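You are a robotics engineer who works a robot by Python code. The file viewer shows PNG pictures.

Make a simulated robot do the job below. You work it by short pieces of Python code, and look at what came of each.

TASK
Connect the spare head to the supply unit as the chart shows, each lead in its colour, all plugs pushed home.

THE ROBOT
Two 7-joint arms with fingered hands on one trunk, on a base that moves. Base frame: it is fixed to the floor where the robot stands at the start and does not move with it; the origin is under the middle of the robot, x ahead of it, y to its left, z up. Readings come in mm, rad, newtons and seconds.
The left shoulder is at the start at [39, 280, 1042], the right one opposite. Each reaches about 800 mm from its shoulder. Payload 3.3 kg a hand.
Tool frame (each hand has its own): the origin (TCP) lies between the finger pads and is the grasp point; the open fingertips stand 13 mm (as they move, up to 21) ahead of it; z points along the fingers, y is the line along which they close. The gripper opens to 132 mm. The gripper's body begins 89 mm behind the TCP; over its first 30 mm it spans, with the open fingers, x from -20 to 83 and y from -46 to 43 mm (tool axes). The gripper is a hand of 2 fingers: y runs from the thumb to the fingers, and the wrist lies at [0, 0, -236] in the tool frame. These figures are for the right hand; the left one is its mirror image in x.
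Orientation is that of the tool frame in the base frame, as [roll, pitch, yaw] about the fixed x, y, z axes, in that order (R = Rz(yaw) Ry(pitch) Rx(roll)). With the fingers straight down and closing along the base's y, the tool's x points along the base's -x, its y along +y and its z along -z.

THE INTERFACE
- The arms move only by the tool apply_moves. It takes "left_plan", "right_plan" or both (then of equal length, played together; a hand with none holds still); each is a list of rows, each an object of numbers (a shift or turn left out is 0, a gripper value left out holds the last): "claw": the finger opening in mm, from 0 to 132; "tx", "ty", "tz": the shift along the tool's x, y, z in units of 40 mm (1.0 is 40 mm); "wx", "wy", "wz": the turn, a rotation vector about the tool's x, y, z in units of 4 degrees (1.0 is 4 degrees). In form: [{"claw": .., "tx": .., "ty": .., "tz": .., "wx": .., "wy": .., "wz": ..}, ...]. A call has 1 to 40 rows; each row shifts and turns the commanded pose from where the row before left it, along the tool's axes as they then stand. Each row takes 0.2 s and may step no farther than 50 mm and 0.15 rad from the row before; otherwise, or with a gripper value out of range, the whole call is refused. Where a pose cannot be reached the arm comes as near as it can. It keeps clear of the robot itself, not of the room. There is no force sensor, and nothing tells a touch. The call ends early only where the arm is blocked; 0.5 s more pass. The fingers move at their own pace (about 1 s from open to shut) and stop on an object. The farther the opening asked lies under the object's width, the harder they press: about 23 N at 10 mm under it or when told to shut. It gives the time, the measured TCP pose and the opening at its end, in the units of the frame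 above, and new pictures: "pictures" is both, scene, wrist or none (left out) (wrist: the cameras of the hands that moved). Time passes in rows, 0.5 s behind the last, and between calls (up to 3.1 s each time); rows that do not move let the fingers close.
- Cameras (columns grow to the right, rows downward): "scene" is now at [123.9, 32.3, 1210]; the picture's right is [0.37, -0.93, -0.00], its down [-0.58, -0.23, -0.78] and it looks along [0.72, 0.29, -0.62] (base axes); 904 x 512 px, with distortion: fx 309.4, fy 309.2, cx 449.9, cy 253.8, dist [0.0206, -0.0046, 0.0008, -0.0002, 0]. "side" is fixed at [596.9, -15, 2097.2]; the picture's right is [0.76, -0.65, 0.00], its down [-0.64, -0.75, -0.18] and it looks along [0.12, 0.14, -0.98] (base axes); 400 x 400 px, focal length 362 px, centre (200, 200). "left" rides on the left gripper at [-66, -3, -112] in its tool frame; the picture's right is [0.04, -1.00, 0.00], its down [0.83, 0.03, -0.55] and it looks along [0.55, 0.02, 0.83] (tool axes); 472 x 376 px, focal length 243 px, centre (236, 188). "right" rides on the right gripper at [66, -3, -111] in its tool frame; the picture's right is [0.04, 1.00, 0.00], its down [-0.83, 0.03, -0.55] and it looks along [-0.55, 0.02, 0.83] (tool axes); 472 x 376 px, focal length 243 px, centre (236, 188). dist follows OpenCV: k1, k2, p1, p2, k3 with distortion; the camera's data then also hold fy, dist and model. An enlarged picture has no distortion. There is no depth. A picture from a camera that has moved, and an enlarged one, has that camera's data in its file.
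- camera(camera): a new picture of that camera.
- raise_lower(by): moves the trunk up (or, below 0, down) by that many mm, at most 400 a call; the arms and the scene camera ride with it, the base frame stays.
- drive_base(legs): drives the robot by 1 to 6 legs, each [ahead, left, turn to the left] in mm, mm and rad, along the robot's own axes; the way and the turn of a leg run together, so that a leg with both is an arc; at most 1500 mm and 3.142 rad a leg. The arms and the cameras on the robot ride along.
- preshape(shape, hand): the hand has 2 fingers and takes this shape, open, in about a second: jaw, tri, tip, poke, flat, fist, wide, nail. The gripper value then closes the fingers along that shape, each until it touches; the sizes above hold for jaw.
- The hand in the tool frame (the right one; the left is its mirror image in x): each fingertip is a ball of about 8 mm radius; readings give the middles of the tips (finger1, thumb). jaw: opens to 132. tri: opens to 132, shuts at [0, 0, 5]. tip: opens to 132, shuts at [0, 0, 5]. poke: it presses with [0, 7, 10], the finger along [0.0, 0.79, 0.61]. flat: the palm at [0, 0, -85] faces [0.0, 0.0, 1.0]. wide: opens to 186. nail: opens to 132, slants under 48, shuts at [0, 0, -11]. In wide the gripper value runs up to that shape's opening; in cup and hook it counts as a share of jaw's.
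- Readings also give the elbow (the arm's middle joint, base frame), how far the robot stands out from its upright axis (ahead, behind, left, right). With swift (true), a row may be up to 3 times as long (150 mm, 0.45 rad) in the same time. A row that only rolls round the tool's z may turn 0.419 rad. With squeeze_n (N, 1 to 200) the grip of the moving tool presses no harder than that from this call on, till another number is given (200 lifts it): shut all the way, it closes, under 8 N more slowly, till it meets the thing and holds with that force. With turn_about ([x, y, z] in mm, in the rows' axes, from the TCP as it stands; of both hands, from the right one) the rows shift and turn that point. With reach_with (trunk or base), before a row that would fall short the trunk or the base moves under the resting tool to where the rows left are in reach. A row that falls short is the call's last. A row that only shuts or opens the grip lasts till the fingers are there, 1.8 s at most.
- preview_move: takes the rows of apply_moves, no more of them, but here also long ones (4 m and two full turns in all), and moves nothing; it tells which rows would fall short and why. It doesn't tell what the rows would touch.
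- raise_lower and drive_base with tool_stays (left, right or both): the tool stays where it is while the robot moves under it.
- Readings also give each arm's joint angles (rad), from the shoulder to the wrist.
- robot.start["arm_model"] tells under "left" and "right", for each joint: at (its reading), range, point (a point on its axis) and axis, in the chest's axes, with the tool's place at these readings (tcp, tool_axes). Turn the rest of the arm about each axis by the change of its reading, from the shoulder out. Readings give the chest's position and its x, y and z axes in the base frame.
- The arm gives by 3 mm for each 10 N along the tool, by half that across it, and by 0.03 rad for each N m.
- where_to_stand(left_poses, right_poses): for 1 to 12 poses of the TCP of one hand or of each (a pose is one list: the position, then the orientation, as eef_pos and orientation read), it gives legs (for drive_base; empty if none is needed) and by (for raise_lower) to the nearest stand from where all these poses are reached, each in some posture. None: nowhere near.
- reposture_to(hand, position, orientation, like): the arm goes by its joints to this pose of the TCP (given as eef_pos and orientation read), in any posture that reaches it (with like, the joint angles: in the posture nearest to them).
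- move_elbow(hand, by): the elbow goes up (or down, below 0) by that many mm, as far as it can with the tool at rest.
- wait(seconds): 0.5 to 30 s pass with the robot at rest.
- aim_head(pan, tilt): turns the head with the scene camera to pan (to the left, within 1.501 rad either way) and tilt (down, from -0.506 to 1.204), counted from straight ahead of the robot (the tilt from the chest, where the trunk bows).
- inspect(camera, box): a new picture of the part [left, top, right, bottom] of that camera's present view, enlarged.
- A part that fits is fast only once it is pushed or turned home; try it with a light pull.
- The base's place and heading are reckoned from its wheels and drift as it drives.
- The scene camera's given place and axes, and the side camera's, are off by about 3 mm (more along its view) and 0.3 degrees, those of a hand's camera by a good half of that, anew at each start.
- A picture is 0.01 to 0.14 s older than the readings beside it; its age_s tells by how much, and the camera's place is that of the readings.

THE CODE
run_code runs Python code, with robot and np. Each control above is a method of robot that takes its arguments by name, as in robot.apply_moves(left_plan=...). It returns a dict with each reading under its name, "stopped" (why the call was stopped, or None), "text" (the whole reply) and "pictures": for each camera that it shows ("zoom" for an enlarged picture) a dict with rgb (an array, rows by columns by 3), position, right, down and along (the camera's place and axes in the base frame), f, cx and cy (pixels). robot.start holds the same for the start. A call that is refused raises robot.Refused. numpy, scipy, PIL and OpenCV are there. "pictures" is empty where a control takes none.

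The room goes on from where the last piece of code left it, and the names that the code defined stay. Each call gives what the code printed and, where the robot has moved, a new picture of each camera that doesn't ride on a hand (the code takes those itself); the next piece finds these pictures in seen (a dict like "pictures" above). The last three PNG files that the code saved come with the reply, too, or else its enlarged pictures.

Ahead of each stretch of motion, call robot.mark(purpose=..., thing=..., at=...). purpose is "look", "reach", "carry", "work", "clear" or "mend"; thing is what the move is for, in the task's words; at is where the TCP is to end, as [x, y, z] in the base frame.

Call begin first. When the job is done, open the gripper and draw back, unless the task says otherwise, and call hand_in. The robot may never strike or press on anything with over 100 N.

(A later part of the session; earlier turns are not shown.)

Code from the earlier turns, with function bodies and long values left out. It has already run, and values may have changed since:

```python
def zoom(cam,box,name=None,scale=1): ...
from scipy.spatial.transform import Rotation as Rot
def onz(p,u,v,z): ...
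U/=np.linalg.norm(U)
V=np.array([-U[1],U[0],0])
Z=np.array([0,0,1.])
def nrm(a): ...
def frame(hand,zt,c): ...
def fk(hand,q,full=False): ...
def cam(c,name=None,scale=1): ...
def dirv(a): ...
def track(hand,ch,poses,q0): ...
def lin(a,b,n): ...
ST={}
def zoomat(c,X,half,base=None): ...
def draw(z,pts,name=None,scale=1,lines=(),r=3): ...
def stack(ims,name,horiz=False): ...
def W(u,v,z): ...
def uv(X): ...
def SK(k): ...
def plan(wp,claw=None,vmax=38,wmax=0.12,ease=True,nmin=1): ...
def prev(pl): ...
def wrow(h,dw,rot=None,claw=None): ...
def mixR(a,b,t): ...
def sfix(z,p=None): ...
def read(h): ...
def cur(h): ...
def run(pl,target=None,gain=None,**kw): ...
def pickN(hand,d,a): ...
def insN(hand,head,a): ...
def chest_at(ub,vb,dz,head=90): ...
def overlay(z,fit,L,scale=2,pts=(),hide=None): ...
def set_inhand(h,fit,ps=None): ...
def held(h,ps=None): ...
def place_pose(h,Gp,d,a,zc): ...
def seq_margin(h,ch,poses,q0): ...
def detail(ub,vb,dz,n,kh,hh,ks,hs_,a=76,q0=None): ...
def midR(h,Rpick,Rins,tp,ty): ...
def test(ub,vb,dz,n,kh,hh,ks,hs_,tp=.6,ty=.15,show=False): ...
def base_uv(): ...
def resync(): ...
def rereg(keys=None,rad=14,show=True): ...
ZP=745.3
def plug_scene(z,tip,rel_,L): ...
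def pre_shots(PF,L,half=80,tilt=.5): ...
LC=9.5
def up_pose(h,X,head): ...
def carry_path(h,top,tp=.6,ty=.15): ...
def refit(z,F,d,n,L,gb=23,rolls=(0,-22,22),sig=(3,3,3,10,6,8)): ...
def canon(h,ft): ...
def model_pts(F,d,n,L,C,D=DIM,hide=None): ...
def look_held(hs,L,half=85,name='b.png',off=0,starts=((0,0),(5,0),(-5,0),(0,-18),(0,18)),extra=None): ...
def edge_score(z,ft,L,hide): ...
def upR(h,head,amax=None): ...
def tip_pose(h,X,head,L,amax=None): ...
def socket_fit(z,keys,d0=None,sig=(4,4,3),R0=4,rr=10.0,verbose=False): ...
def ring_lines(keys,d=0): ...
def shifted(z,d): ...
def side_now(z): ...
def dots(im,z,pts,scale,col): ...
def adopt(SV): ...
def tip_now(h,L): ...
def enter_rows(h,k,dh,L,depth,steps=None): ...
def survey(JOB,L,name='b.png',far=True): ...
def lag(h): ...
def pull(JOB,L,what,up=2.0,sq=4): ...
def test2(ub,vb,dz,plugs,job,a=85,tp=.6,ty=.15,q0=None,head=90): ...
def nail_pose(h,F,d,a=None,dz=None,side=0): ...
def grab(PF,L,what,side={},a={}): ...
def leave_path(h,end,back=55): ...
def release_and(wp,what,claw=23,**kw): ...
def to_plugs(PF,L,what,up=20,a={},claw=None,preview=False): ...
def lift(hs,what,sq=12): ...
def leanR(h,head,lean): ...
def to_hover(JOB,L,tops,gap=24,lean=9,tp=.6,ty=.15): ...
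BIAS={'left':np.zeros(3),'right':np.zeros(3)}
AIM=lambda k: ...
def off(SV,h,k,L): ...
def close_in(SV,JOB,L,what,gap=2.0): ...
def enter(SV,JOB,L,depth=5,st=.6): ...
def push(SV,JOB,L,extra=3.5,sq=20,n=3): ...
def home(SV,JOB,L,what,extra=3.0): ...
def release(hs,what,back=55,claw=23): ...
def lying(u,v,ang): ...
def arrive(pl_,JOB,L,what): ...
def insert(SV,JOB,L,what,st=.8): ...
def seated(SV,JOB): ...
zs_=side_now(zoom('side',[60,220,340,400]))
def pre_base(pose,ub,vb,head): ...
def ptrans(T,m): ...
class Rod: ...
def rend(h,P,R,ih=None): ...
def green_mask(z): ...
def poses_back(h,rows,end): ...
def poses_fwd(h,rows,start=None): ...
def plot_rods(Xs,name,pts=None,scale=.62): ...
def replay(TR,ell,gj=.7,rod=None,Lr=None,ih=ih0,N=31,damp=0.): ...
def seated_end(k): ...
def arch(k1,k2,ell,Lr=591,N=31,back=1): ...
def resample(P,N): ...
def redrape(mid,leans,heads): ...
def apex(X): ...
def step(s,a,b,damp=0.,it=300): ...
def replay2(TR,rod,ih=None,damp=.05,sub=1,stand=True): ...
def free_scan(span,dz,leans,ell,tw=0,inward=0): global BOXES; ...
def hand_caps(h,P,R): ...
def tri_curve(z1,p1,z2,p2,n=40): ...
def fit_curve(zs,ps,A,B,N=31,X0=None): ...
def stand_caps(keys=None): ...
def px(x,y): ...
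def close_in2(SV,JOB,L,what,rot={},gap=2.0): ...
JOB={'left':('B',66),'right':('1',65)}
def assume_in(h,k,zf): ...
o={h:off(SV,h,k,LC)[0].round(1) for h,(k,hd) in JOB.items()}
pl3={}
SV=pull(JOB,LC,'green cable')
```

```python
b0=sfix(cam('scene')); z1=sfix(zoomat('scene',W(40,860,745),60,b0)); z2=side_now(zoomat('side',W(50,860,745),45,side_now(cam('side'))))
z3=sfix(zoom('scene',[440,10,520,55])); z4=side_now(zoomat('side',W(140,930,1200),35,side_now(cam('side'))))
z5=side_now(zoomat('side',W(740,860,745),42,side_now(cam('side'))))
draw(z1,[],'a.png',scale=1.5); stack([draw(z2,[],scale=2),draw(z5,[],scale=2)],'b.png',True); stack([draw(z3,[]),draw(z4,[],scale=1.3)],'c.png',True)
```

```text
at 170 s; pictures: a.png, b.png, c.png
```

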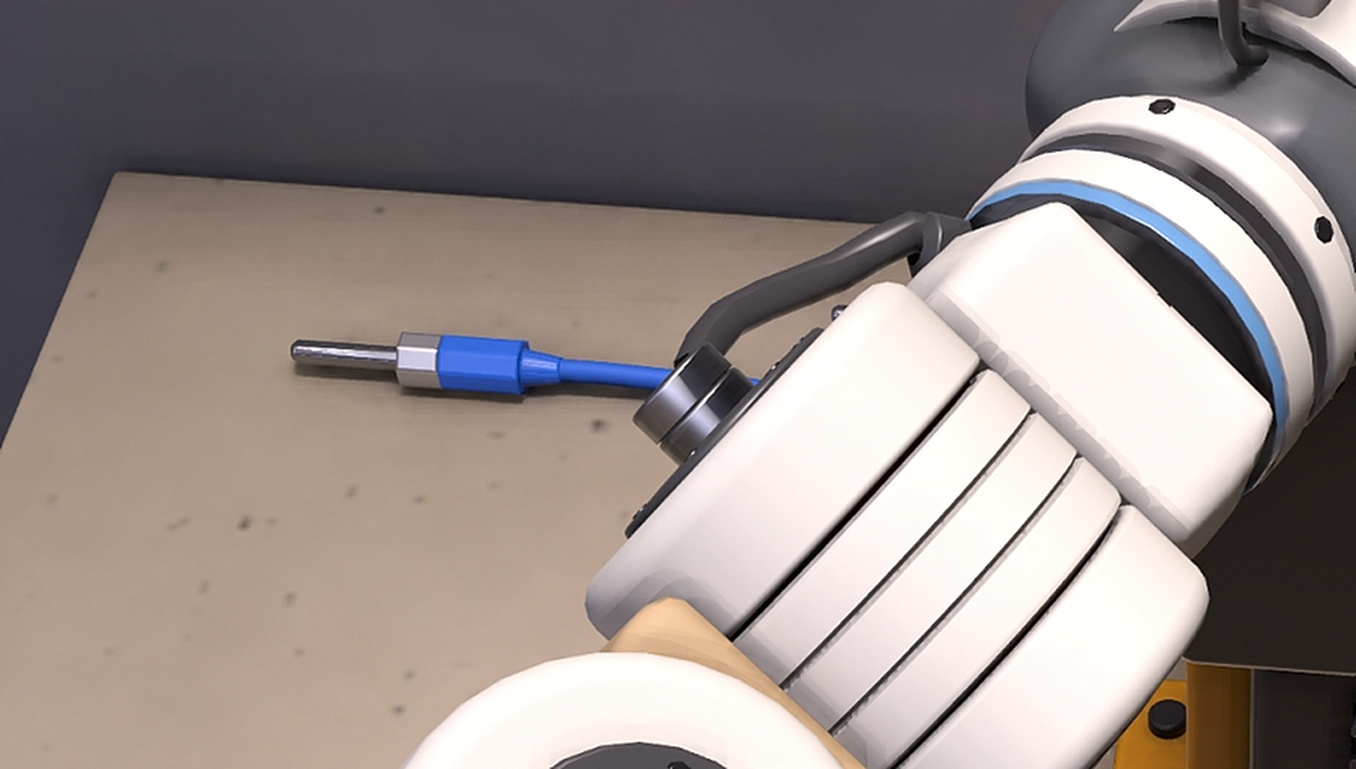

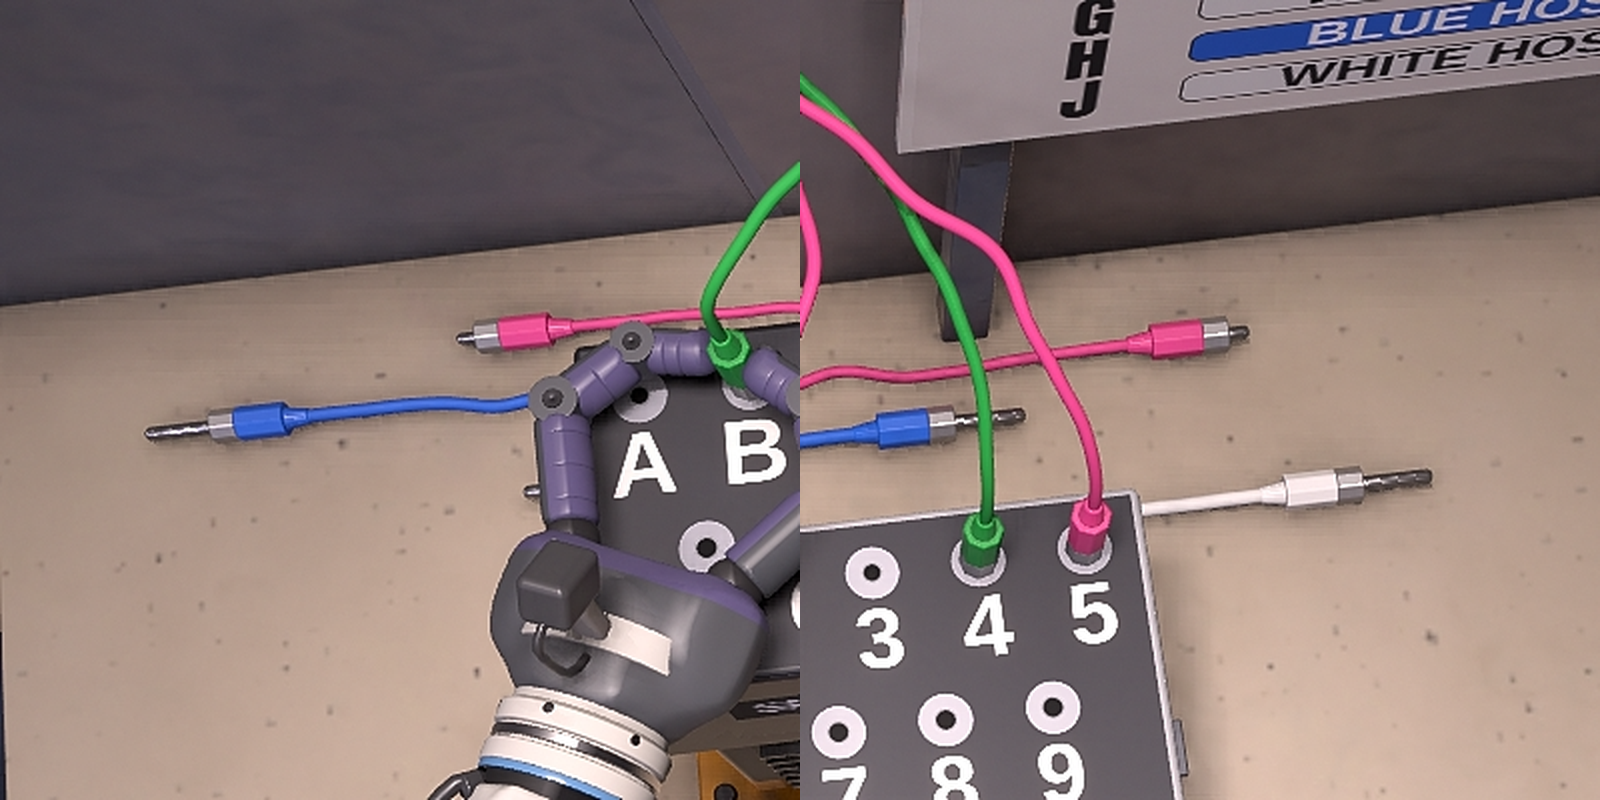

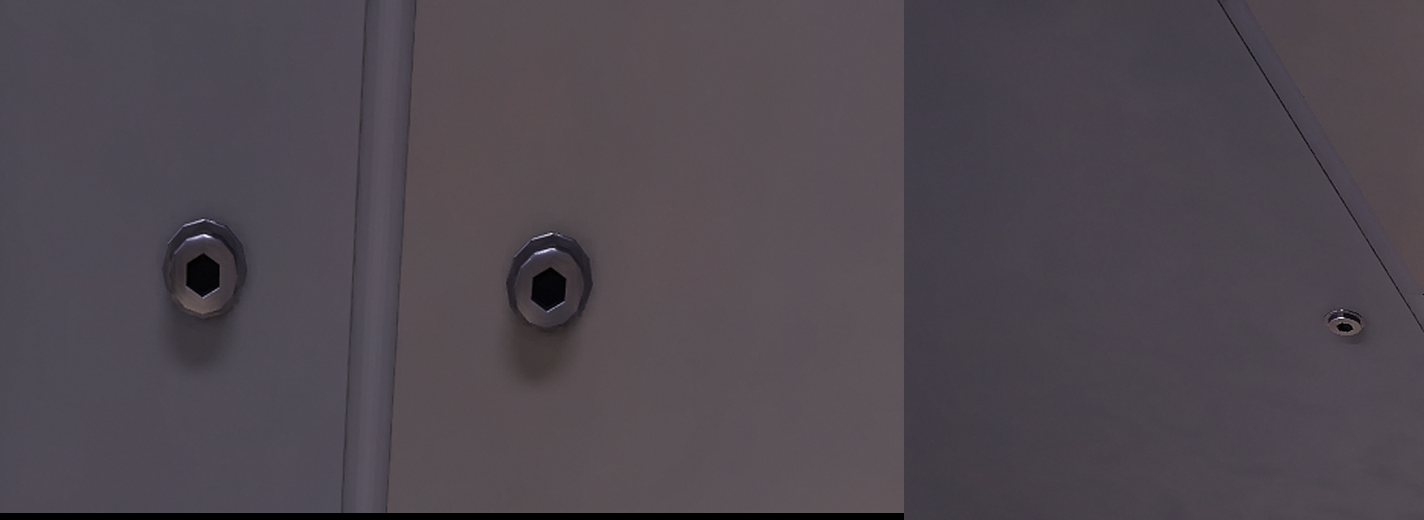

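```python
def tri2(za,pa,zb,pb):
    o1,d1=za['position'],nrm(onz(za,*pa,0)-za['position']); o2,d2=zb['position'],nrm(onz(zb,*pb,0)-zb['position'])
    t=np.linalg.lstsq(np.c_[d1,-d2],o2-o1,rcond=None)[0]; return uv((o1+d1*t[0]+o2+d2*t[1])/2).round(1),np.linalg.norm(o1+d1*t[0]-o2-d2*t[1]).round(1)
print('bolt face',tri2(z3,(203,275),z4,((1346-904)/1.3,326/1.3)))
print('back edge',[uv(onz(z1,x/1.5,y/1.5,738)).round(1) for x,y in [(116,172),(880,224)]],[uv(onz(z2,x/2,y/2,738)).round(1) for x,y in [(2,305),(798,216)]],[uv(onz(z5,(x-800)/2,y/2,738)).round(1) for x,y in [(830,284),(1598,196)]])
for nm,z,x0,pts in (('pink L',z2,0,[(457,340),(570,326),(650,319),(795,309)]),('blue L',z2,0,[(145,433),(305,416),(360,412),(440,403),(490,407),(525,403)]),('white L tip',z2,0,[(524,491)]),('pink R',z5,800,[(1249,332),(1130,345)]),('blue R',z5,800,[(1026,415),(860,434)]),('white R',z5,800,[(1432,477),(1262,495)])):
    print(nm,[uv(onz(z,(x-x0)/2,y/2,ZP)).round(1).tolist() for x,y in pts])
print('chart leg',[uv(onz(z5,(x-800)/2,y/2,738)).round(1).tolist() for x,y in [(943,341),(988,336)]])
```

```text
bolt face (array([ 189.1,  927.5, 1150.8]), np.float64(0.1))
back edge [array([-131.1,  930.9,  738. ]), array([ 82.6, 931.6, 738. ])] [array([-125.6,  929.8,  738. ]), array([229.4, 930. , 738. ])] [array([595.8, 931.3, 738. ]), array([922.5, 932.5, 738. ])]
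pink L [[77.0, 886.4, 745.3], [126.9, 887.1, 745.3], [162.3, 886.2, 745.3], [226.3, 883.3, 745.3]]
blue L [[-61.5, 859.5, 745.3], [8.7, 859.1, 745.3], [32.8, 858.1, 745.3], [67.9, 858.1, 745.3], [89.7, 853.7, 745.3], [105.1, 853.7, 745.3]]
white L tip [[102.3, 813.3, 745.3]]
pink R [[766.1, 886.3, 745.3], [716.1, 886.4, 745.3]]
blue R [[669.1, 860.9, 745.3], [599.7, 860.7, 745.3]]
white R [[832.2, 814.2, 745.3], [761.3, 814.7, 745.3]]
chart leg [[639.7, 900.5, 738.0], [658.7, 900.5, 738.0]]
at 170 s; pictures: none, as the robot has not moved
```

```python
zs2=side_now(zoom('side',[70,240,230,400])); draw(zs2,[],'a.png',scale=2.4)
zs1=zs_; draw(zs1,[],'b.png',scale=2.4)
print(robot.start['text'][:3000])
```

```text
time_s: 0.0
left_eef_pos: [437.8, 178.0, 875.7]
left_orientation: [3.141, -0.003, 3.142]
left_grip_width: 132.0
left_shape: jaw
left_fingertips: [[-0.4, 73.7, 5.5], [-0.4, -75.1, 4.5]]
left_joint angles: [2.194, 0.267, -1.876, 1.494, -1.463, 0.518, -1.965]
left_elbow: [293.1, 333.0, 1182.6]
right_eef_pos: [386.4, -136.8, 907.0]
right_orientation: [-3.139, -0.003, -3.141]
right_grip_width: 131.8
right_shape: jaw
right_fingertips: [[-0.7, 74.3, 5.2], [0.2, -74.3, 4.7]]
right_joint angles: [2.283, 0.237, -1.766, 1.689, -1.461, 0.59, 1.426]
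right_elbow: [280.6, -323.2, 1205.1]
trunk travel left (down, up): [-325.0, 436.0]
robot x, y, heading: [2.9, 0.3, -0.0]
stands out: [528.0, 280.0, 399.0, 379.0]
chest position: [24.8, 0.3, 1043.2]
chest axes: [[0.9954, 0.0, -0.0954], [0.0, 1.0, -0.0001], [0.0954, 0.0001, 0.9954]]
head pan, tilt: [0.382, 0.67]
at 170 s; pictures: a.png, b.png
```

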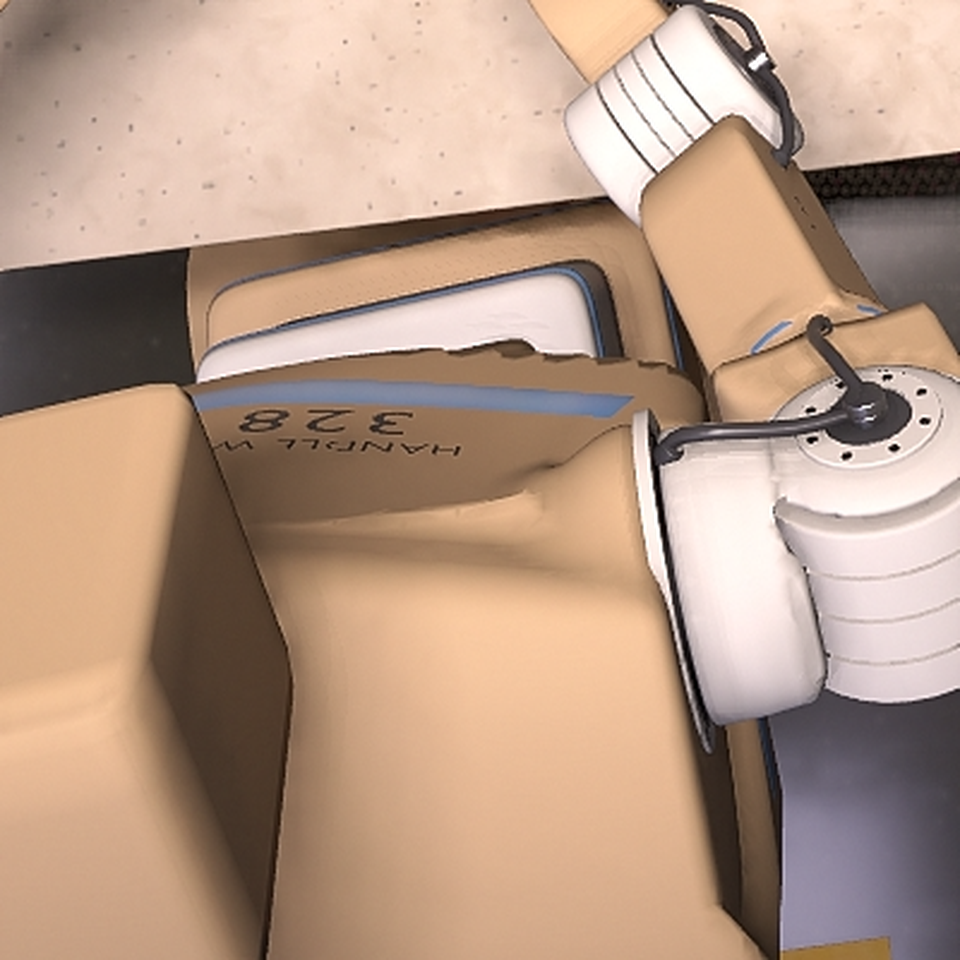

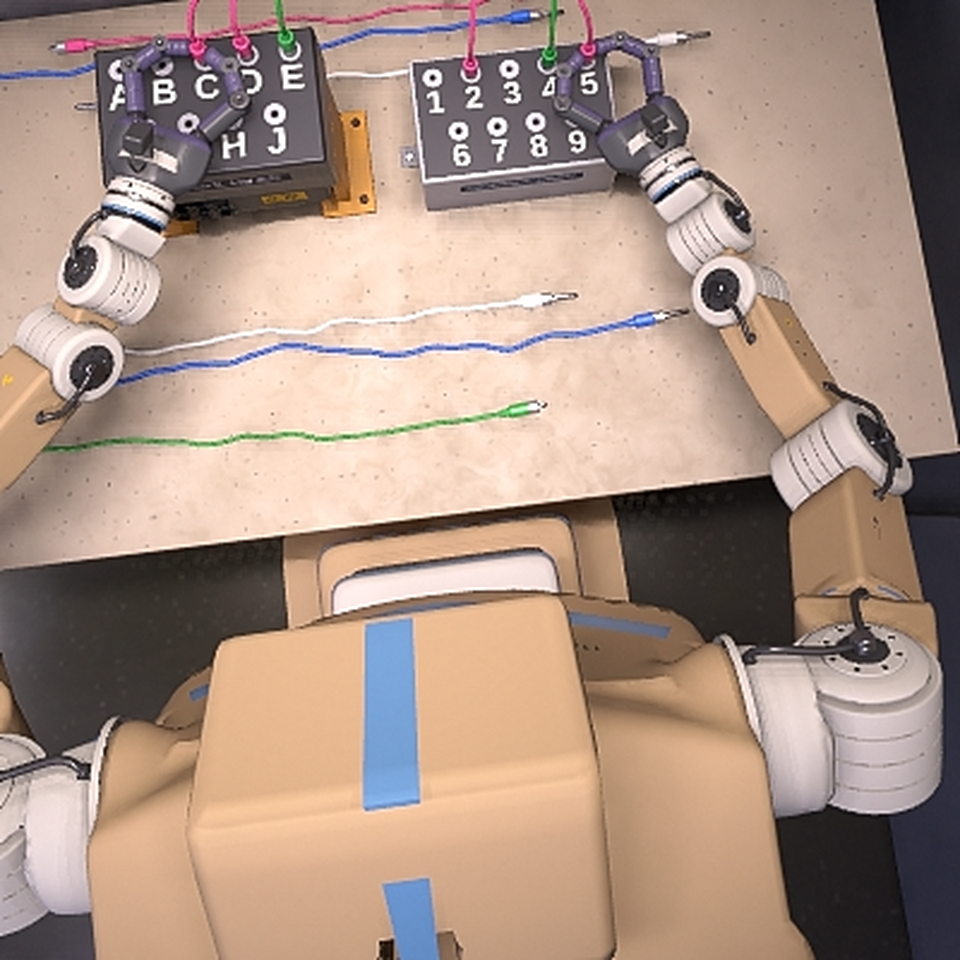

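```python
zc1=side_now(zoom('side',[60,220,340,400]))
def to_robot(X,ub,vb,hd):
    p=uv(X)[:2]-[ub,vb]; t=np.radians(hd); return np.array([p[0]*np.cos(t)+p[1]*np.sin(t),-p[0]*np.sin(t)+p[1]*np.cos(t)])
for nm,pa,pb in [('white FL',(335,582),(205,355)),('white FR',(548,553),(575,272)),('tan FL',(325,553),(215,295)),('tan inner FR',(552,546),(592,262)),('blue stripe end',(669,633),(630,408))]:
    o=[]
    for zz in range(100,1400,10):
        A=to_robot(onz(zc1,pa[0]/2.4,pa[1]/2.4,zz),456,126,90.5); B=to_robot(onz(zs2,pb[0]/2.4,pb[1]/2.4,zz),250.9,124.1,95.15); o.append((np.linalg.norm(A-B),zz,A.round(0)))
    print(nm,min(o,key=lambda x:x[0]))
print('chest front',[to_robot(onz(zs2,x/2.4,y/2.4,1180),250.9,124.1,95.15).round(0) for x,y in [(200,385),(350,360),(520,345),(690,375)]])
print('base left',[to_robot(onz(zs2,x/2.4,y/2.4,200),250.9,124.1,95.15).round(0) for x,y in [(188,260),(195,370),(780,800),(780,950)]])
```

```text
white FL (np.float64(1.458185399142366), 610, array([126., 127.]))
white FR (np.float64(2.176416363103527), 610, array([ 127., -124.]))
tan FL (np.float64(6.620427316033178), 460, array([157., 153.]))
tan inner FR (np.float64(0.779018140035256), 570, array([ 133., -132.]))
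blue stripe end (np.float64(3.673514372545859), 1100, array([  76., -185.]))
chest front [array([132., -22.]), array([129., -84.]), array([ 121., -153.]), array([  95., -218.])]
base left [array([196., 238.]), array([105., 246.]), array([-328., -167.]), array([-438., -143.])]
at 170 s; pictures: 773_zoom.png
```

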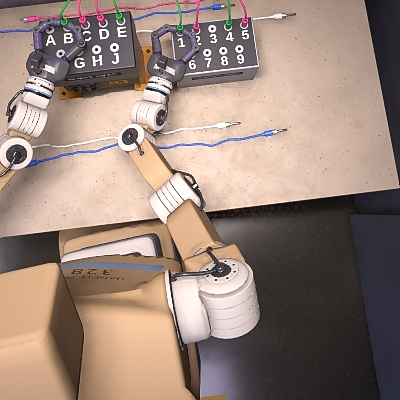

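```python
p_,r_,pts,ax=fk('left',[0,0,0,0.03,0,0,0],True); print(np.round(pts),np.linalg.norm(pts[4]-pts[1]),np.linalg.norm(pts[5]-pts[1]))
def rake_pose(far,H,tau,half=32,tz=5):
    R=pickN('left',dirv(H+180),90+tau); sy=1 if R[:,1]@V>0 else -1
    return far-R@np.array([0,sy*half,tz]),R
def sideR(h,head,pitch=0,roll=90):
    """hand level at this heading; roll 0 = camera up, +90 = camera to the right"""
    R=insN(h,head,90-pitch); return Rot.from_rotvec(R[:,2]*np.radians(roll)).as_matrix()@R
p1=rake_pose(W(103,904,748),58,20); p2=rake_pose(W(100,872,748),50,15); p3=nail_pose('left',*lying(85,852,195)[:2])
def margin_path(h,ch,poses,q0,n=4):
    path=[]
    for a_,b_ in zip(poses[:-1],poses[1:]): path+=lin(a_,b_,n)
    o=track(h,ch,[poses[0]]*6+path,q0)[5:]
    return o
def show(h,o,n=4,ch=None):
    for i in range(0,len(o),n):
        q=o[i][0]; print('   ',i//n,q.round(2),'m %.2f e %.1f'%(min(x[1] for x in o[max(0,i-n+1):i+1]),max(x[2] for x in o[max(0,i-n+1):i+1])),'' if ch is None else uv(ch[0]+ch[1]@fk(h,q,True)[2][3]).round(0))
for st in [(250,125,120,58),(250,125,60,62),(300,125,150,50),(200,125,100,60)]:
    ch=chest_at(*st); print(st)
    o=margin_path('left',ch,[(p1[0]+Z*80-V*60,p1[1]),p1,p2,(p3[0]+Z*20,p3[1]),p3],[1.2,.6,-1.8,1.5,-1.1,-.4,2.0]); show('left',o,ch=ch)
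```

```text
[[  15.  214.    1.]
 [  15.  280.    1.]
 [  16.  280.  -87.]
 [  45.  280. -290.]
 [  23.  280. -489.]
 [  26.  280. -560.]
 [  28.  280. -615.]] 490.04104681286367 560.7799948934679
(250, 125, 120, 58)
    0 [ 1.09  0.76 -0.51  0.94 -1.45 -0.67  2.94] m 0.02 e 1.0 [ -27.  570. 1072.]
    1 [ 1.14  0.5  -0.06  0.21 -0.65 -0.87  1.79] m 0.14 e 2.5 [  38.  575. 1069.]
    2 [ 1.03  0.51  0.1   0.41 -0.81 -1.1   1.76] m 0.22 e 0.4 [  26.  565. 1045.]
    3 [ 1.19  0.37  0.1   0.21 -0.01 -1.32  0.45] m 0.18 e 15.7 [  73.  573. 1074.]
    4 [ 1.15  0.36  0.11  0.21  0.   -1.27  0.45] m 0.17 e 18.8 [  73.  570. 1065.]
(250, 125, 60, 62)
    0 [ 1.42  0.7  -0.83  0.82 -1.51 -0.52  3.02] m -0.04 e 2.0 [ -22.  573. 1068.]
    1 [ 1.31  0.45 -0.14  0.18 -0.75 -0.96  1.88] m 0.06 e 2.1 [  31.  572. 1044.]
    2 [ 1.21  0.45  0.06  0.38 -0.92 -1.21  1.85] m 0.21 e 0.3 [  21.  566. 1019.]
    3 [ 1.33  0.3   0.03  0.21 -0.01 -1.43  0.46] m 0.18 e 14.7 [  68.  568. 1044.]
    4 [ 1.29  0.3   0.04  0.21  0.   -1.38  0.45] m 0.18 e 16.6 [  68.  566. 1034.]
(300, 125, 150, 50)
    0 [ 0.61  1.06 -0.19  1.19 -1.41 -0.53  2.95] m 0.05 e 0.7 [ -23.  566. 1084.]
    1 [ 0.95  0.81 -0.33  0.32 -0.96 -0.51  2.2 ] m 0.15 e 1.4 [  62.  594. 1086.]
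    2 [ 0.89  0.84 -0.3   0.43 -1.13 -0.58  2.2 ] m 0.27 e 0.3 [  48.  590. 1081.]
    3 [ 1.03  0.6   0.25  0.23 -0.1  -1.31  0.42] m 0.17 e 5.4 [ 108.  597. 1086.]
    4 [ 1.    0.57  0.29  0.22 -0.   -1.26  0.33] m 0.18 e 8.8 [ 112.  594. 1077.]
(200, 125, 100, 60)
    0 [ 1.19  0.54 -0.35  0.76 -1.46 -0.93  2.84] m 0.01 e 1.1 [ -28.  571. 1058.]
    1 [ 1.19  0.34  0.05  0.23 -0.4  -1.    1.6 ] m 0.18 e 3.0 [  17.  566. 1053.]
    2 [ 1.07  0.33  0.17  0.48 -0.54 -1.26  1.56] m 0.23 e 0.5 [  10.  555. 1022.]
    3 [ 1.25  0.26  0.04  0.21 -0.01 -1.33  0.54] m 0.17 e 20.9 [  43.  564. 1065.]
    4 [ 1.21  0.25  0.04  0.21  0.   -1.28  0.53] m 0.17 e 23.7 [  43.  561. 1055.]
at 170 s; pictures: none, as the robot has not moved
```

```python
def track_seq(h,seq,q0,n=4):
    """seq: list of (stand,pose); both are interpolated"""
    q=np.array(q0,float)
    for i,((s0,a_),(s1,b_)) in enumerate(zip([seq[0]]+seq[:-1],seq)):
        ms=[];es=[]
        for t,p in zip(np.linspace(0,1,n+1)[1:],lin(a_,b_,n)):
            st=np.array(s0)*(1-t)+np.array(s1)*t; ch=chest_at(*st); o=track(h,ch,[p]*2,q)[-1]; q=o[0]; ms.append(o[1]); es.append(o[2])
        print('  ',i,uv(b_[0]).round(0),q.round(2),'m %.2f e %.1f'%(min(ms),max(es)),'elbow',uv(ch[0]+ch[1]@fk(h,q,True)[2][3]).round(0))
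    return q
S0=(251,124,218,95)
for S1 in [(280,125,100,38),(240,125,90,40)]:
    S1h=(S1[0],S1[1],218,S1[3]); S2=(330,128,218,90); print(S1)
    wait_=(W(60,690,1010),rake_pose(W(103,904,748),58,32)[1])
    seq=[(S0,cur('left')),(S0,(W(200,640,1040),mixR(cur('left')[1],wait_[1],.3))),(S0,wait_),(S1h,wait_),(S1,(wait_[0]-Z*118,wait_[1])),(S1,(p1[0]+Z*35,p1[1])),(S1,p1),(S1,p2),(S1,(p3[0]+Z*20,p3[1])),(S1,p3),
         (S1,(W(40,830,830),mixR(p3[1],sideR('left',95,0,75),.45))),(S1,(W(-30,800,960),sideR('left',95,10,70))),(S1h,(W(-30,800,1078),sideR('left',95,10,70))),(S2,(W(-30,800,1078),sideR('left',95,10,70))),
         (S2,(W(-40,730,1330),sideR('left',85,0,55))),(S2,(W(20,620,1480),sideR('left',75,0,50))),(S2,(W(190,590,1480),sideR('left',60,0,50)))]
    track_seq('left',seq,ST['left_joint angles'])
```

```text
(280, 125, 100, 38)
   0 [ 264.  762. 1012.] [ 0.81 -0.11 -1.12  0.9   0.36 -0.17  2.26] m 0.28 e 0.0 elbow [   8.  338. 1069.]
   1 [ 200.  640. 1040.] [ 0.68  0.33 -1.02  1.9  -0.   -0.92  2.34] m 0.45 e 0.0 elbow [-118.  300. 1047.]
   2 [  60.  690. 1010.] [ 1.25  0.27 -0.71  1.06 -1.42 -0.63  2.9 ] m 0.04 e 0.8 elbow [-114.  392. 1187.]
   3 [  60.  690. 1010.] [-1.08  0.68  1.6   2.29 -1.46 -0.11  3.24] m -0.29 e 13.2 elbow [-149.  407. 1168.]
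   4 [ 60. 690. 892.] [-1.07  0.66  1.62  2.3  -1.45 -0.1   3.23] m -0.23 e 7.7 elbow [-145.  403. 1054.]
   5 [129. 886. 788.] [ 0.3   1.21  0.15  1.03 -1.35 -0.43  2.83] m -0.21 e 6.0 elbow [   3.  611. 1053.]
   6 [129. 886. 753.] [ 0.28  1.15  0.13  0.97 -1.25 -0.43  2.74] m 0.15 e 0.2 elbow [   8.  607. 1037.]
   7 [124. 850. 753.] [ 0.2   1.26  0.01  1.09 -1.29 -0.27  2.81] m 0.17 e 0.1 elbow [  -7.  607. 1058.]
   8 [106. 858. 754.] [ 1.45  0.97 -2.09  0.37 -1.23  0.51  2.26] m 0.08 e 0.9 elbow [ 135.  653. 1097.]
   9 [106. 858. 734.] [ 1.43  0.95 -2.26  0.42 -1.07  0.64  2.42] m 0.30 e 0.1 elbow [ 135.  652. 1088.]
   10 [ 40. 830. 830.] [ 1.75  1.98 -1.95  1.97 -0.88 -0.71  2.55] m 0.36 e 0.0 elbow [-110.  529. 1121.]
   11 [-30. 800. 960.] [ 1.66  2.41 -2.44  2.27  0.9  -0.66  1.39] m 0.12 e 0.3 elbow [-158.  402. 1116.]
   12 [ -30.  800. 1078.] [ 1.61  2.36 -2.46  2.26  0.96 -0.69  1.38] m 0.11 e 0.3 elbow [-162.  412. 1237.]
   13 [ -30.  800. 1078.] [ 1.46  0.83 -1.95  1.51  0.29 -0.77  2.01] m 0.20 e 0.2 elbow [-147.  363. 1224.]
   14 [ -40.  730. 1330.] [ 1.91  1.2  -1.65  1.91 -0.29 -0.59  2.4 ] m 0.60 e 0.0 elbow [-212.  275. 1300.]
   15 [  20.  620. 1480.] [ 2.26  1.15 -1.25  2.01 -1.04 -0.32  2.9 ] m 0.10 e 0.2 elbow [-204.  258. 1358.]
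   16 [ 190.  590. 1480.] [ 1.93  0.7  -0.73  2.06 -1.33 -0.47  3.04] m -0.04 e 1.2 elbow [-122.  364. 1361.]
(240, 125, 90, 40)
   0 [ 264.  762. 1012.] [ 0.81 -0.11 -1.12  0.9   0.36 -0.17  2.26] m 0.28 e 0.0 elbow [   8.  338. 1069.]
   1 [ 200.  640. 1040.] [ 0.68  0.33 -1.02  1.9  -0.   -0.92  2.34] m 0.45 e 0.0 elbow [-118.  300. 1047.]
   2 [  60.  690. 1010.] [ 1.25  0.27 -0.71  1.06 -1.42 -0.63  2.9 ] m 0.04 e 0.8 elbow [-114.  392. 1187.]
   3 [  60.  690. 1010.] [-0.97  0.78  1.46  2.33 -1.44 -0.19  3.3 ] m -0.31 e 17.6 elbow [-186.  426. 1155.]
   4 [ 60. 690. 892.] [-0.99  0.77  1.54  2.35 -1.43 -0.13  3.3 ] m -0.30 e 15.4 elbow [-186.  423. 1038.]
   5 [129. 886. 788.] [ 0.63  1.11 -0.07  0.99 -1.4  -0.56  2.87] m -0.28 e 12.7 elbow [ -12.  619. 1039.]
   6 [129. 886. 753.] [ 0.56  1.06 -0.04  0.95 -1.3  -0.57  2.78] m 0.10 e 0.4 elbow [  -9.  614. 1021.]
   7 [124. 850. 753.] [ 0.58  1.18 -0.28  1.07 -1.36 -0.37  2.87] m 0.11 e 0.3 elbow [ -25.  616. 1043.]
   8 [106. 858. 754.] [ 1.53  0.82 -2.33  0.39 -1.16  0.67  2.44] m 0.08 e 0.7 elbow [ 118.  647. 1092.]
   9 [106. 858. 734.] [ 1.48  0.8  -2.39  0.38 -1.06  0.74  2.53] m 0.18 e 0.5 elbow [ 121.  644. 1079.]
   10 [ 40. 830. 830.] [ 1.89  1.78 -2.02  1.98 -1.08 -0.76  2.79] m 0.19 e 0.1 elbow [-127.  561. 1112.]
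   11 [-30. 800. 960.] [ 2.01  2.44 -2.49  2.37  0.81 -0.81  1.11] m 0.08 e 0.5 elbow [-190.  392. 1034.]
   12 [ -30.  800. 1078.] [ 2.07  2.46 -2.53  2.33  0.78 -0.8   1.06] m 0.03 e 0.7 elbow [-188.  386. 1141.]
   13 [ -30.  800. 1078.] [ 3.45  2.92 -2.95  1.69 -0.31 -0.46  0.64] m -0.48 e 59.6 elbow [-21. 256. 998.]
   14 [ -40.  730. 1330.] [ 2.37  1.12 -2.28  1.92 -0.12 -0.57  2.54] m -0.48 e 73.6 elbow [-203.  266. 1352.]
   15 [  20.  620. 1480.] [ 2.51  1.16 -1.59  2.02 -0.9  -0.28  2.94] m 0.06 e 0.3 elbow [-206.  236. 1374.]
   16 [ 190.  590. 1480.] [ 1.94  0.7  -0.74  2.06 -1.33 -0.46  3.04] m -0.04 e 1.2 elbow [-123.  364. 1361.]
at 170 s; pictures: none, as the robot has not moved
```

```python
for S1 in [(280,125,100,38),(300,125,110,34)]:
    S1h=(S1[0],S1[1],218,S1[3]); S2=(330,128,218,90); print(S1)
    Rw=rake_pose(W(103,904,748),25,8)[1]; wait_=(W(40,600,830),Rw)
    lp=leave_path('left',wait_)
    seq=[(S0,cur('left'))]+[(S0,p) for p in lp]+[(S1h,wait_),(S1,wait_),(S1,(p1[0]+Z*45-V*40-U*15,p1[1])),(S1,p1),(S1,p2),(S1,(p3[0]+Z*20,p3[1])),(S1,p3),
         (S1,(W(50,835,830),mixR(p3[1],sideR('left',95,0,75),.3))),(S1,(W(-20,790,930),sideR('left',90,35,75))),(S1h,(W(-20,790,1048),sideR('left',90,35,75))),(S2,(W(-20,790,1048),sideR('left',90,35,75))),
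         (S2,(W(-40,760,1300),sideR('left',88,0,50))),(S2,(W(20,660,1480),sideR('left',80,0,40))),(S2,(W(170,600,1480),sideR('left',66,0,35)))]
    track_seq('left',seq,ST['left_joint angles'])
```

```text
(280, 125, 100, 38)
   0 [ 264.  762. 1012.] [ 0.81 -0.11 -1.12  0.9   0.36 -0.17  2.26] m 0.28 e 0.0 elbow [   8.  338. 1069.]
   1 [ 242.  712. 1024.] [ 0.71  0.09 -1.19  1.33  0.44 -0.37  2.19] m 0.35 e 0.0 elbow [ -47.  315. 1043.]
   2 [ 181.  585. 1034.] [ 0.8   0.67 -1.09  2.   -0.32 -0.45  2.68] m 0.32 e 0.0 elbow [-207.  287. 1098.]
   3 [111. 592. 947.] [ 1.08  0.57 -1.05  1.55 -1.09 -0.16  2.68] m 0.23 e 0.0 elbow [-187.  340. 1147.]
   4 [ 40. 600. 830.] [ 1.34  0.14 -1.65  0.73 -1.2   0.01  2.5 ] m 0.27 e 0.0 elbow [ -68.  402. 1187.]
   5 [ 40. 600. 830.] [ 0.92  1.93 -1.94  2.12 -0.42 -0.22  2.89] m 0.01 e 0.4 elbow [-101.  541. 1301.]
   6 [ 40. 600. 830.] [ 1.18  2.28 -1.55  2.36 -1.    0.01  2.99] m 0.01 e 0.6 elbow [-135.  460. 1216.]
   7 [114. 846. 798.] [ 2.88  1.91 -2.56  1.38 -1.36 -0.34  3.04] m -0.08 e 1.6 elbow [ -44.  583. 1058.]
   8 [129. 886. 753.] [ 3.16  2.07 -2.7   1.15 -1.24 -0.51  2.74] m -0.20 e 10.2 elbow [ -13.  583. 1014.]
   9 [124. 850. 753.] [ 3.12  2.03 -2.7   1.2  -1.37 -0.46  2.73] m -0.19 e 9.7 elbow [ -20.  585. 1023.]
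   10 [106. 858. 754.] [ 3.26  2.01 -2.79  1.12 -1.51 -0.61  2.14] m -0.30 e 29.4 elbow [  -7.  596. 1029.]
   11 [106. 858. 734.] [ 3.28  2.08 -2.77  1.07 -1.47 -0.68  2.06] m -0.32 e 29.2 elbow [   1.  592. 1014.]
   12 [ 50. 835. 830.] [ 2.11  1.84 -2.04  1.71 -1.31 -0.5   2.58] m -0.24 e 18.2 elbow [ -78.  566. 1107.]
   13 [-20. 790. 930.] [ 1.77  2.51 -1.72  2.26 -0.69 -0.61  2.14] m 0.05 e 0.3 elbow [-159.  384. 1109.]
   14 [ -20.  790. 1048.] [ 1.3   2.42 -1.75  2.27 -0.29 -0.61  2.24] m 0.08 e 0.3 elbow [-159.  408. 1314.]
   15 [ -20.  790. 1048.] [ 1.47  0.8  -1.51  1.39 -0.63 -0.52  2.13] m 0.33 e 0.0 elbow [-139.  371. 1237.]
   16 [ -40.  760. 1300.] [ 1.53  1.11 -1.3   1.82 -0.23 -0.67  2.3 ] m 0.70 e 0.0 elbow [-198.  304. 1259.]
   17 [  20.  660. 1480.] [ 1.88  0.93 -0.78  1.87 -1.26 -0.55  2.94] m 0.06 e 0.4 elbow [-172.  326. 1336.]
   18 [ 170.  600. 1480.] [ 1.81  0.61 -0.53  2.02 -1.5  -0.57  3.21] m -0.21 e 7.2 elbow [-105.  385. 1340.]
(300, 125, 110, 34)
   0 [ 264.  762. 1012.] [ 0.81 -0.11 -1.12  0.9   0.36 -0.17  2.26] m 0.28 e 0.0 elbow [   8.  338. 1069.]
   1 [ 242.  712. 1024.] [ 0.71  0.09 -1.19  1.33  0.44 -0.37  2.19] m 0.35 e 0.0 elbow [ -47.  315. 1043.]
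   2 [ 181.  585. 1034.] [ 0.8   0.67 -1.09  2.   -0.32 -0.45  2.68] m 0.32 e 0.0 elbow [-207.  287. 1098.]
   3 [111. 592. 947.] [ 1.08  0.57 -1.05  1.55 -1.09 -0.16  2.68] m 0.23 e 0.0 elbow [-187.  340. 1147.]
   4 [ 40. 600. 830.] [ 1.34  0.14 -1.65  0.73 -1.2   0.01  2.5 ] m 0.27 e 0.0 elbow [ -68.  402. 1187.]
   5 [ 40. 600. 830.] [ 0.99  2.05 -2.14  2.09 -0.31 -0.16  2.78] m 0.06 e 0.3 elbow [ -74.  536. 1313.]
   6 [ 40. 600. 830.] [ 0.88  2.4  -1.72  2.3  -0.59  0.04  2.84] m 0.16 e 0.2 elbow [ -76.  471. 1283.]
   7 [114. 846. 798.] [ 2.53  1.98 -2.23  1.37 -1.34 -0.31  2.96] m 0.01 e 0.6 elbow [ -25.  576. 1067.]
   8 [129. 886. 753.] [ 2.99  2.02 -2.58  1.03 -1.23 -0.41  2.68] m -0.03 e 2.5 elbow [  18.  597. 1037.]
   9 [124. 850. 753.] [ 2.9   1.98 -2.56  1.1  -1.34 -0.36  2.67] m -0.01 e 2.2 elbow [   9.  596. 1048.]
   10 [106. 858. 754.] [ 3.2   1.97 -2.73  0.94 -1.51 -0.6   2.04] m -0.23 e 18.8 elbow [  37.  614. 1050.]
   11 [106. 858. 734.] [ 3.23  2.03 -2.71  0.89 -1.46 -0.67  1.95] m -0.26 e 18.9 elbow [  43.  611. 1036.]
   12 [ 50. 835. 830.] [ 1.94  2.01 -1.89  1.72 -1.23 -0.48  2.46] m -0.13 e 8.2 elbow [ -62.  550. 1114.]
   13 [-20. 790. 930.] [ 1.15  2.53 -1.95  2.2   0.08 -0.47  2.15] m 0.03 e 0.3 elbow [-106.  416. 1247.]
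   14 [ -20.  790. 1048.] [ 0.49  2.36 -1.96  2.21  0.62 -0.51  2.33] m 0.11 e 0.2 elbow [ -42.  501. 1425.]
   15 [ -20.  790. 1048.] [ 1.17  0.75 -0.97  1.37 -0.74 -0.66  1.83] m 0.33 e 0.0 elbow [-131.  365. 1182.]
   16 [ -40.  760. 1300.] [ 1.11  0.98 -0.7   1.81 -0.38 -0.71  2.08] m 0.70 e 0.0 elbow [-183.  316. 1200.]
   17 [  20.  660. 1480.] [ 1.83  0.9  -0.68  1.86 -1.31 -0.57  2.92] m 0.08 e 0.4 elbow [-167.  335. 1329.]
   18 [ 170.  600. 1480.] [ 1.81  0.61 -0.53  2.02 -1.5  -0.57  3.21] m -0.21 e 7.2 elbow [-105.  385. 1340.]
at 170 s; pictures: none, as the robot has not moved
```

```python
def rollR(h,head,pitch):
    """cable side points inward (to head-90 for the left hand); the fingers point along head, pitch degrees below level"""
    zt=dirv(head)*np.cos(np.radians(pitch))-Z*np.sin(np.radians(pitch)); return frame(h,zt,dirv(head+(-90 if h=='left' else 90)))
for S1 in [(280,125,100,38),(220,125,70,38),(180,125,60,36)]:
    S1h=(S1[0],S1[1],218,S1[3]); S2=(330,128,218,90); print(S1)
    seq=[(S1,p3),(S1,(p3[0]+Z*20,p3[1])),(S1,p2),(S1,p1),(S1,(p1[0]+Z*45-V*40-U*15,p1[1]))]
    print(' back'); track_seq('left',seq,[1.0,.57,.29,.5,0,-1.26,.33])
    seq=[(S1,p3),(S1,(W(50,850,830),rollR('left',100,62))),(S1,(W(-10,840,930),rollR('left',95,35))),(S1h,(W(-10,840,1048),rollR('left',95,35))),(S2,(W(-10,800,1048),rollR('left',95,20))),
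         (S2,(W(-60,760,1300),rollR('left',90,0))),(S2,(W(-40,660,1480),rollR('left',85,-25))),(S2,(W(150,590,1480),rollR('left',70,-25)))]
    print(' on'); track_seq('left',seq,[1.0,.57,.29,.5,0,-1.26,.33])
```

```text
(280, 125, 100, 38)
 back
   0 [106. 858. 734.] [ 0.59  0.63  0.68  0.91  0.06 -1.73  0.22] m 0.28 e 0.1 elbow [121. 592. 960.]
   1 [106. 858. 754.] [ 0.59  0.64  0.68  0.97  0.06 -1.8   0.21] m 0.21 e 0.1 elbow [120. 594. 962.]
   2 [124. 850. 753.] [ 0.49  0.42  0.95  1.35  0.35 -1.76  0.43] m 0.21 e 0.1 elbow [141. 550. 917.]
   3 [129. 886. 753.] [ 0.58  0.43  0.98  1.24  0.38 -1.61  0.48] m 0.28 e 0.0 elbow [153. 563. 929.]
   4 [114. 846. 798.] [ 0.46  0.41  0.97  1.56  0.37 -1.86  0.54] m 0.15 e 0.1 elbow [137. 543. 911.]
 on
   0 [106. 858. 734.] [ 0.59  0.63  0.68  0.91  0.06 -1.73  0.22] m 0.28 e 0.1 elbow [121. 592. 960.]
   1 [ 50. 850. 830.] [ 0.28  0.4   1.01  1.79  0.03 -1.75 -0.  ] m 0.21 e 0.1 elbow [103. 515. 894.]
   2 [-10. 840. 930.] [ 0.68  0.22  1.51  2.14 -0.01 -1.6  -0.75] m 0.29 e 0.0 elbow [203. 536. 917.]
   3 [ -10.  840. 1048.] [ 0.61  0.21  1.48  2.13 -0.02 -1.58 -0.71] m 0.37 e 0.0 elbow [ 195.  526. 1032.]
   4 [ -10.  800. 1048.] [ 0.62 -0.15  0.32  1.49  0.02 -0.83 -0.33] m 0.25 e 0.0 elbow [  85.  336. 1038.]
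   5 [ -60.  760. 1300.] [ 0.94 -0.03  0.59  1.77 -0.74 -1.07  0.18] m 0.30 e 0.0 elbow [  41.  395. 1103.]
   6 [ -40.  660. 1480.] [ 1.11  0.12  0.58  2.01 -1.11 -0.9   0.73] m 0.35 e 0.0 elbow [  -1.  415. 1150.]
   7 [ 150.  590. 1480.] [ 1.14  0.26 -0.02  2.34 -1.14 -1.07  1.47] m 0.17 e 0.2 elbow [ -24.  416. 1165.]
(220, 125, 70, 38)
 back
   0 [106. 858. 734.] [ 0.68  0.58  0.54  0.99  0.1  -1.83  0.3 ] m 0.17 e 0.1 elbow [ 89. 597. 934.]
   1 [106. 858. 754.] [ 0.69  0.6   0.53  1.04  0.1  -1.9   0.3 ] m 0.11 e 0.2 elbow [ 88. 600. 938.]
   2 [124. 850. 753.] [ 0.54  0.4   0.77  1.43  0.35 -1.84  0.6 ] m 0.11 e 0.2 elbow [ 99. 553. 890.]
   3 [129. 886. 753.] [ 0.61  0.4   0.79  1.33  0.38 -1.69  0.67] m 0.20 e 0.1 elbow [111. 562. 900.]
   4 [114. 846. 798.] [ 0.51  0.39  0.81  1.64  0.29 -1.93  0.77] m 0.08 e 0.2 elbow [ 95. 547. 884.]
 on
   0 [106. 858. 734.] [ 0.68  0.58  0.54  0.99  0.1  -1.83  0.3 ] m 0.17 e 0.1 elbow [ 89. 597. 934.]
   1 [ 50. 850. 830.] [ 0.31  0.45  0.79  1.85  0.07 -1.87  0.18] m 0.10 e 0.2 elbow [ 46. 529. 872.]
   2 [-10. 840. 930.] [ 0.39  0.25  1.13  2.25  0.12 -1.66 -0.35] m 0.18 e 0.1 elbow [ 90. 501. 854.]
   3 [ -10.  840. 1048.] [ 0.32  0.17  1.13  2.2   0.12 -1.53 -0.35] m 0.27 e 0.0 elbow [ 93. 475. 994.]
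   4 [ -10.  800. 1048.] [ 0.59 -0.05  0.2   1.49  0.   -0.83 -0.16] m 0.35 e 0.0 elbow [  59.  331. 1032.]
   5 [ -60.  760. 1300.] [ 0.92  0.03  0.54  1.76 -0.75 -1.05  0.25] m 0.38 e 0.0 elbow [  28.  392. 1099.]
   6 [ -40.  660. 1480.] [ 1.1   0.14  0.55  2.01 -1.09 -0.89  0.75] m 0.37 e 0.0 elbow [  -7.  413. 1147.]
   7 [ 150.  590. 1480.] [ 1.14  0.26 -0.02  2.34 -1.13 -1.07  1.47] m 0.17 e 0.2 elbow [ -24.  416. 1165.]
(180, 125, 60, 36)
 back
   0 [106. 858. 734.] [ 0.7   0.57  0.5   1.02  0.12 -1.87  0.35] m 0.13 e 0.2 elbow [ 72. 601. 925.]
   1 [106. 858. 754.] [ 0.71  0.58  0.5   1.07  0.1  -1.93  0.36] m 0.07 e 0.3 elbow [ 71. 605. 929.]
   2 [124. 850. 753.] [ 0.54  0.39  0.73  1.47  0.32 -1.87  0.71] m 0.08 e 0.3 elbow [ 78. 556. 879.]
   3 [129. 886. 753.] [ 0.6   0.39  0.74  1.38  0.34 -1.71  0.79] m 0.18 e 0.1 elbow [ 88. 564. 888.]
   4 [114. 846. 798.] [ 0.52  0.38  0.78  1.68  0.24 -1.95  0.89] m 0.06 e 0.3 elbow [ 76. 551. 874.]
 on
   0 [106. 858. 734.] [ 0.7   0.57  0.5   1.02  0.12 -1.87  0.35] m 0.13 e 0.2 elbow [ 72. 601. 925.]
   1 [ 50. 850. 830.] [ 0.32  0.47  0.72  1.88  0.06 -1.92  0.28] m 0.06 e 0.3 elbow [ 20. 540. 865.]
   2 [-10. 840. 930.] [ 0.25  0.31  1.01  2.3   0.1  -1.7  -0.1 ] m 0.12 e 0.1 elbow [ 27. 500. 840.]
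   3 [ -10.  840. 1048.] [ 0.13  0.23  0.99  2.24  0.09 -1.53 -0.05] m 0.22 e 0.1 elbow [ 18. 463. 986.]
   4 [ -10.  800. 1048.] [ 0.58  0.1   0.03  1.49 -0.02 -0.83  0.08] m 0.37 e 0.0 elbow [  20.  327. 1031.]
   5 [ -60.  760. 1300.] [ 0.87  0.15  0.42  1.76 -0.75 -0.99  0.43] m 0.52 e 0.0 elbow [  -6.  382. 1093.]
   6 [ -40.  660. 1480.] [ 1.06  0.22  0.48  2.02 -1.02 -0.86  0.8 ] m 0.45 e 0.0 elbow [ -26.  405. 1141.]
   7 [ 150.  590. 1480.] [ 1.15  0.27 -0.03  2.34 -1.12 -1.07  1.47] m 0.17 e 0.2 elbow [ -26.  416. 1166.]
at 170 s; pictures: none, as the robot has not moved
```

```python
for S1 in [(220,125,130,38),(200,125,130,36)]:
  for wz,wv in ((880,660),):
    S1h=(S1[0],S1[1],218,S1[3]); print(S1)
    Rw=rake_pose(W(103,904,748),58,28)[1]; wait_=(W(40,wv,wz),Rw)
    seq=[(S0,wait_),(S1h,wait_),(S1,(wait_[0]-Z*88,Rw)),(S1,(p1[0]+Z*45-V*40-U*15,p1[1])),(S1,p1),(S1,p2),(S1,(p3[0]+Z*20,p3[1])),(S1,p3),(S1,(W(50,850,830),rollR('left',100,55))),(S1,(W(-10,850,930),rollR('left',95,25)))]
    track_seq('left',seq,[0.9,0,0.2,.8,0,-1.3,.9])
lp=leave_path('left',wait_); seq=[(S0,cur('left'))]+[(S0,p) for p in lp]; track_seq('left',seq,ST['left_joint angles'])
pl4=plan({'left':lp}); prev(pl4)
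print('right'); S2=(330,128,218,90)
for X,hd in (((240,565,830),135),((300,570,850),128),((330,470,830),130)):
    track_seq('right',[(S2,(W(560,520,930),insN('right',100,82))),(S2,(W(*X),insN('right',hd,82)))],ST['right_joint angles'])
```

```text
(220, 125, 130, 38)
   0 [ 40. 660. 880.] [ 0.6  -0.23  0.21  1.31 -0.27 -1.48  1.09] m 0.15 e 0.0 elbow [  15.  305. 1038.]
   1 [ 40. 660. 880.] [ 0.24 -0.19  1.35  2.29  0.46 -1.93  0.13] m 0.07 e 0.3 elbow [136. 381. 979.]
   2 [ 40. 660. 792.] [ 0.24 -0.18  1.34  2.3   0.51 -1.95  0.09] m 0.06 e 0.3 elbow [134. 382. 888.]
   3 [114. 846. 798.] [ 0.47  0.31  0.86  1.53  0.34 -1.74  0.68] m 0.11 e 0.2 elbow [103. 526. 933.]
   4 [129. 886. 753.] [ 0.59  0.35  0.9   1.17  0.29 -1.48  0.67] m 0.33 e 0.0 elbow [116. 551. 954.]
   5 [124. 850. 753.] [ 0.52  0.33  0.86  1.29  0.26 -1.64  0.61] m 0.37 e 0.0 elbow [106. 539. 942.]
   6 [106. 858. 754.] [ 0.67  0.58  0.56  0.84 -0.   -1.68  0.39] m 0.32 e 0.0 elbow [ 88. 594. 995.]
   7 [106. 858. 734.] [ 0.68  0.58  0.56  0.75 -0.   -1.6   0.39] m 0.34 e 0.0 elbow [ 89. 596. 997.]
   8 [ 50. 850. 830.] [ 0.12  0.33  0.78  1.84  0.   -1.55  0.32] m 0.32 e 0.0 elbow [ 31. 477. 906.]
   9 [-10. 850. 930.] [ 0.08  0.1   1.25  2.15 -0.51 -1.08  0.35] m 0.36 e 0.0 elbow [ 49. 419. 887.]
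(200, 125, 130, 36)
   0 [ 40. 660. 880.] [ 0.6  -0.23  0.21  1.31 -0.27 -1.48  1.09] m 0.15 e 0.0 elbow [  15.  305. 1038.]
   1 [ 40. 660. 880.] [ 0.18 -0.2   1.28  2.32  0.55 -1.92  0.15] m 0.09 e 0.2 elbow [115. 370. 976.]
   2 [ 40. 660. 792.] [ 0.12 -0.17  1.19  2.33  0.7  -1.93  0.11] m 0.07 e 0.3 elbow [ 96. 367. 883.]
   3 [114. 846. 798.] [ 0.44  0.32  0.82  1.54  0.47 -1.75  0.63] m 0.11 e 0.2 elbow [ 91. 528. 931.]
   4 [129. 886. 753.] [ 0.59  0.34  0.89  1.19  0.4  -1.48  0.61] m 0.32 e 0.0 elbow [112. 553. 953.]
   5 [124. 850. 753.] [ 0.5   0.33  0.84  1.3   0.38 -1.64  0.55] m 0.37 e 0.0 elbow [100. 540. 940.]
   6 [106. 858. 754.] [ 0.65  0.57  0.56  0.87  0.1  -1.7   0.33] m 0.30 e 0.0 elbow [ 83. 595. 990.]
   7 [106. 858. 734.] [ 0.66  0.56  0.56  0.79  0.1  -1.62  0.33] m 0.32 e 0.0 elbow [ 85. 596. 992.]
   8 [ 50. 850. 830.] [ 0.08  0.35  0.73  1.86  0.15 -1.56  0.27] m 0.31 e 0.0 elbow [ 13. 481. 907.]
   9 [-10. 850. 930.] [ 0.01  0.1   1.17  2.18 -0.36 -1.09  0.33] m 0.33 e 0.1 elbow [ 25. 412. 886.]
   0 [ 264.  762. 1012.] [ 0.81 -0.11 -1.12  0.9   0.36 -0.17  2.26] m 0.28 e 0.0 elbow [   8.  338. 1069.]
   1 [ 242.  712. 1024.] [ 0.71  0.09 -1.19  1.33  0.44 -0.37  2.19] m 0.35 e 0.0 elbow [ -47.  315. 1043.]
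   2 [ 181.  585. 1034.] [ 0.59  0.51 -1.18  2.1   0.3  -0.82  2.2 ] m 0.41 e 0.0 elbow [-162.  264. 1043.]
   3 [111. 622. 972.] [ 0.66  0.46 -0.64  1.84 -0.91 -0.79  2.8 ] m 0.20 e 0.1 elbow [-159.  289. 1060.]
   4 [ 40. 660. 880.] [ 0.92  0.28 -0.59  1.07 -1.2  -0.77  2.58] m 0.23 e 0.1 elbow [-115.  352. 1103.]
rows 15 | every row is in reach
left fingertips at the last pose, as now bent (base frame): [[365.0, 542.0, 891.0], [376.0, 520.0, 891.0]]
right
   0 [560. 520. 930.] [-0.21  0.66 -0.87  2.07  0.79 -0.18  1.84] m 0.44 e 0.0 elbow [ 773.  111. 1021.]
   1 [240. 565. 830.] [ 0.32  0.01 -1.12  1.04  0.27  0.18  1.94] m 0.41 e 0.0 elbow [589. 247. 986.]
   0 [560. 520. 930.] [-0.21  0.66 -0.87  2.07  0.79 -0.18  1.84] m 0.44 e 0.0 elbow [ 773.  111. 1021.]
   1 [300. 570. 850.] [ 0.23  0.16 -1.08  1.31  0.35  0.05  1.92] m 0.57 e 0.0 elbow [633. 224. 979.]
   0 [560. 520. 930.] [-0.21  0.66 -0.87  2.07  0.79 -0.18  1.84] m 0.44 e 0.0 elbow [ 773.  111. 1021.]
   1 [330. 470. 830.] [ 0.01  0.33 -1.15  1.52  0.45  0.13  1.83] m 0.55 e 0.0 elbow [679. 158. 977.]
at 170 s; pictures: scene, side
```

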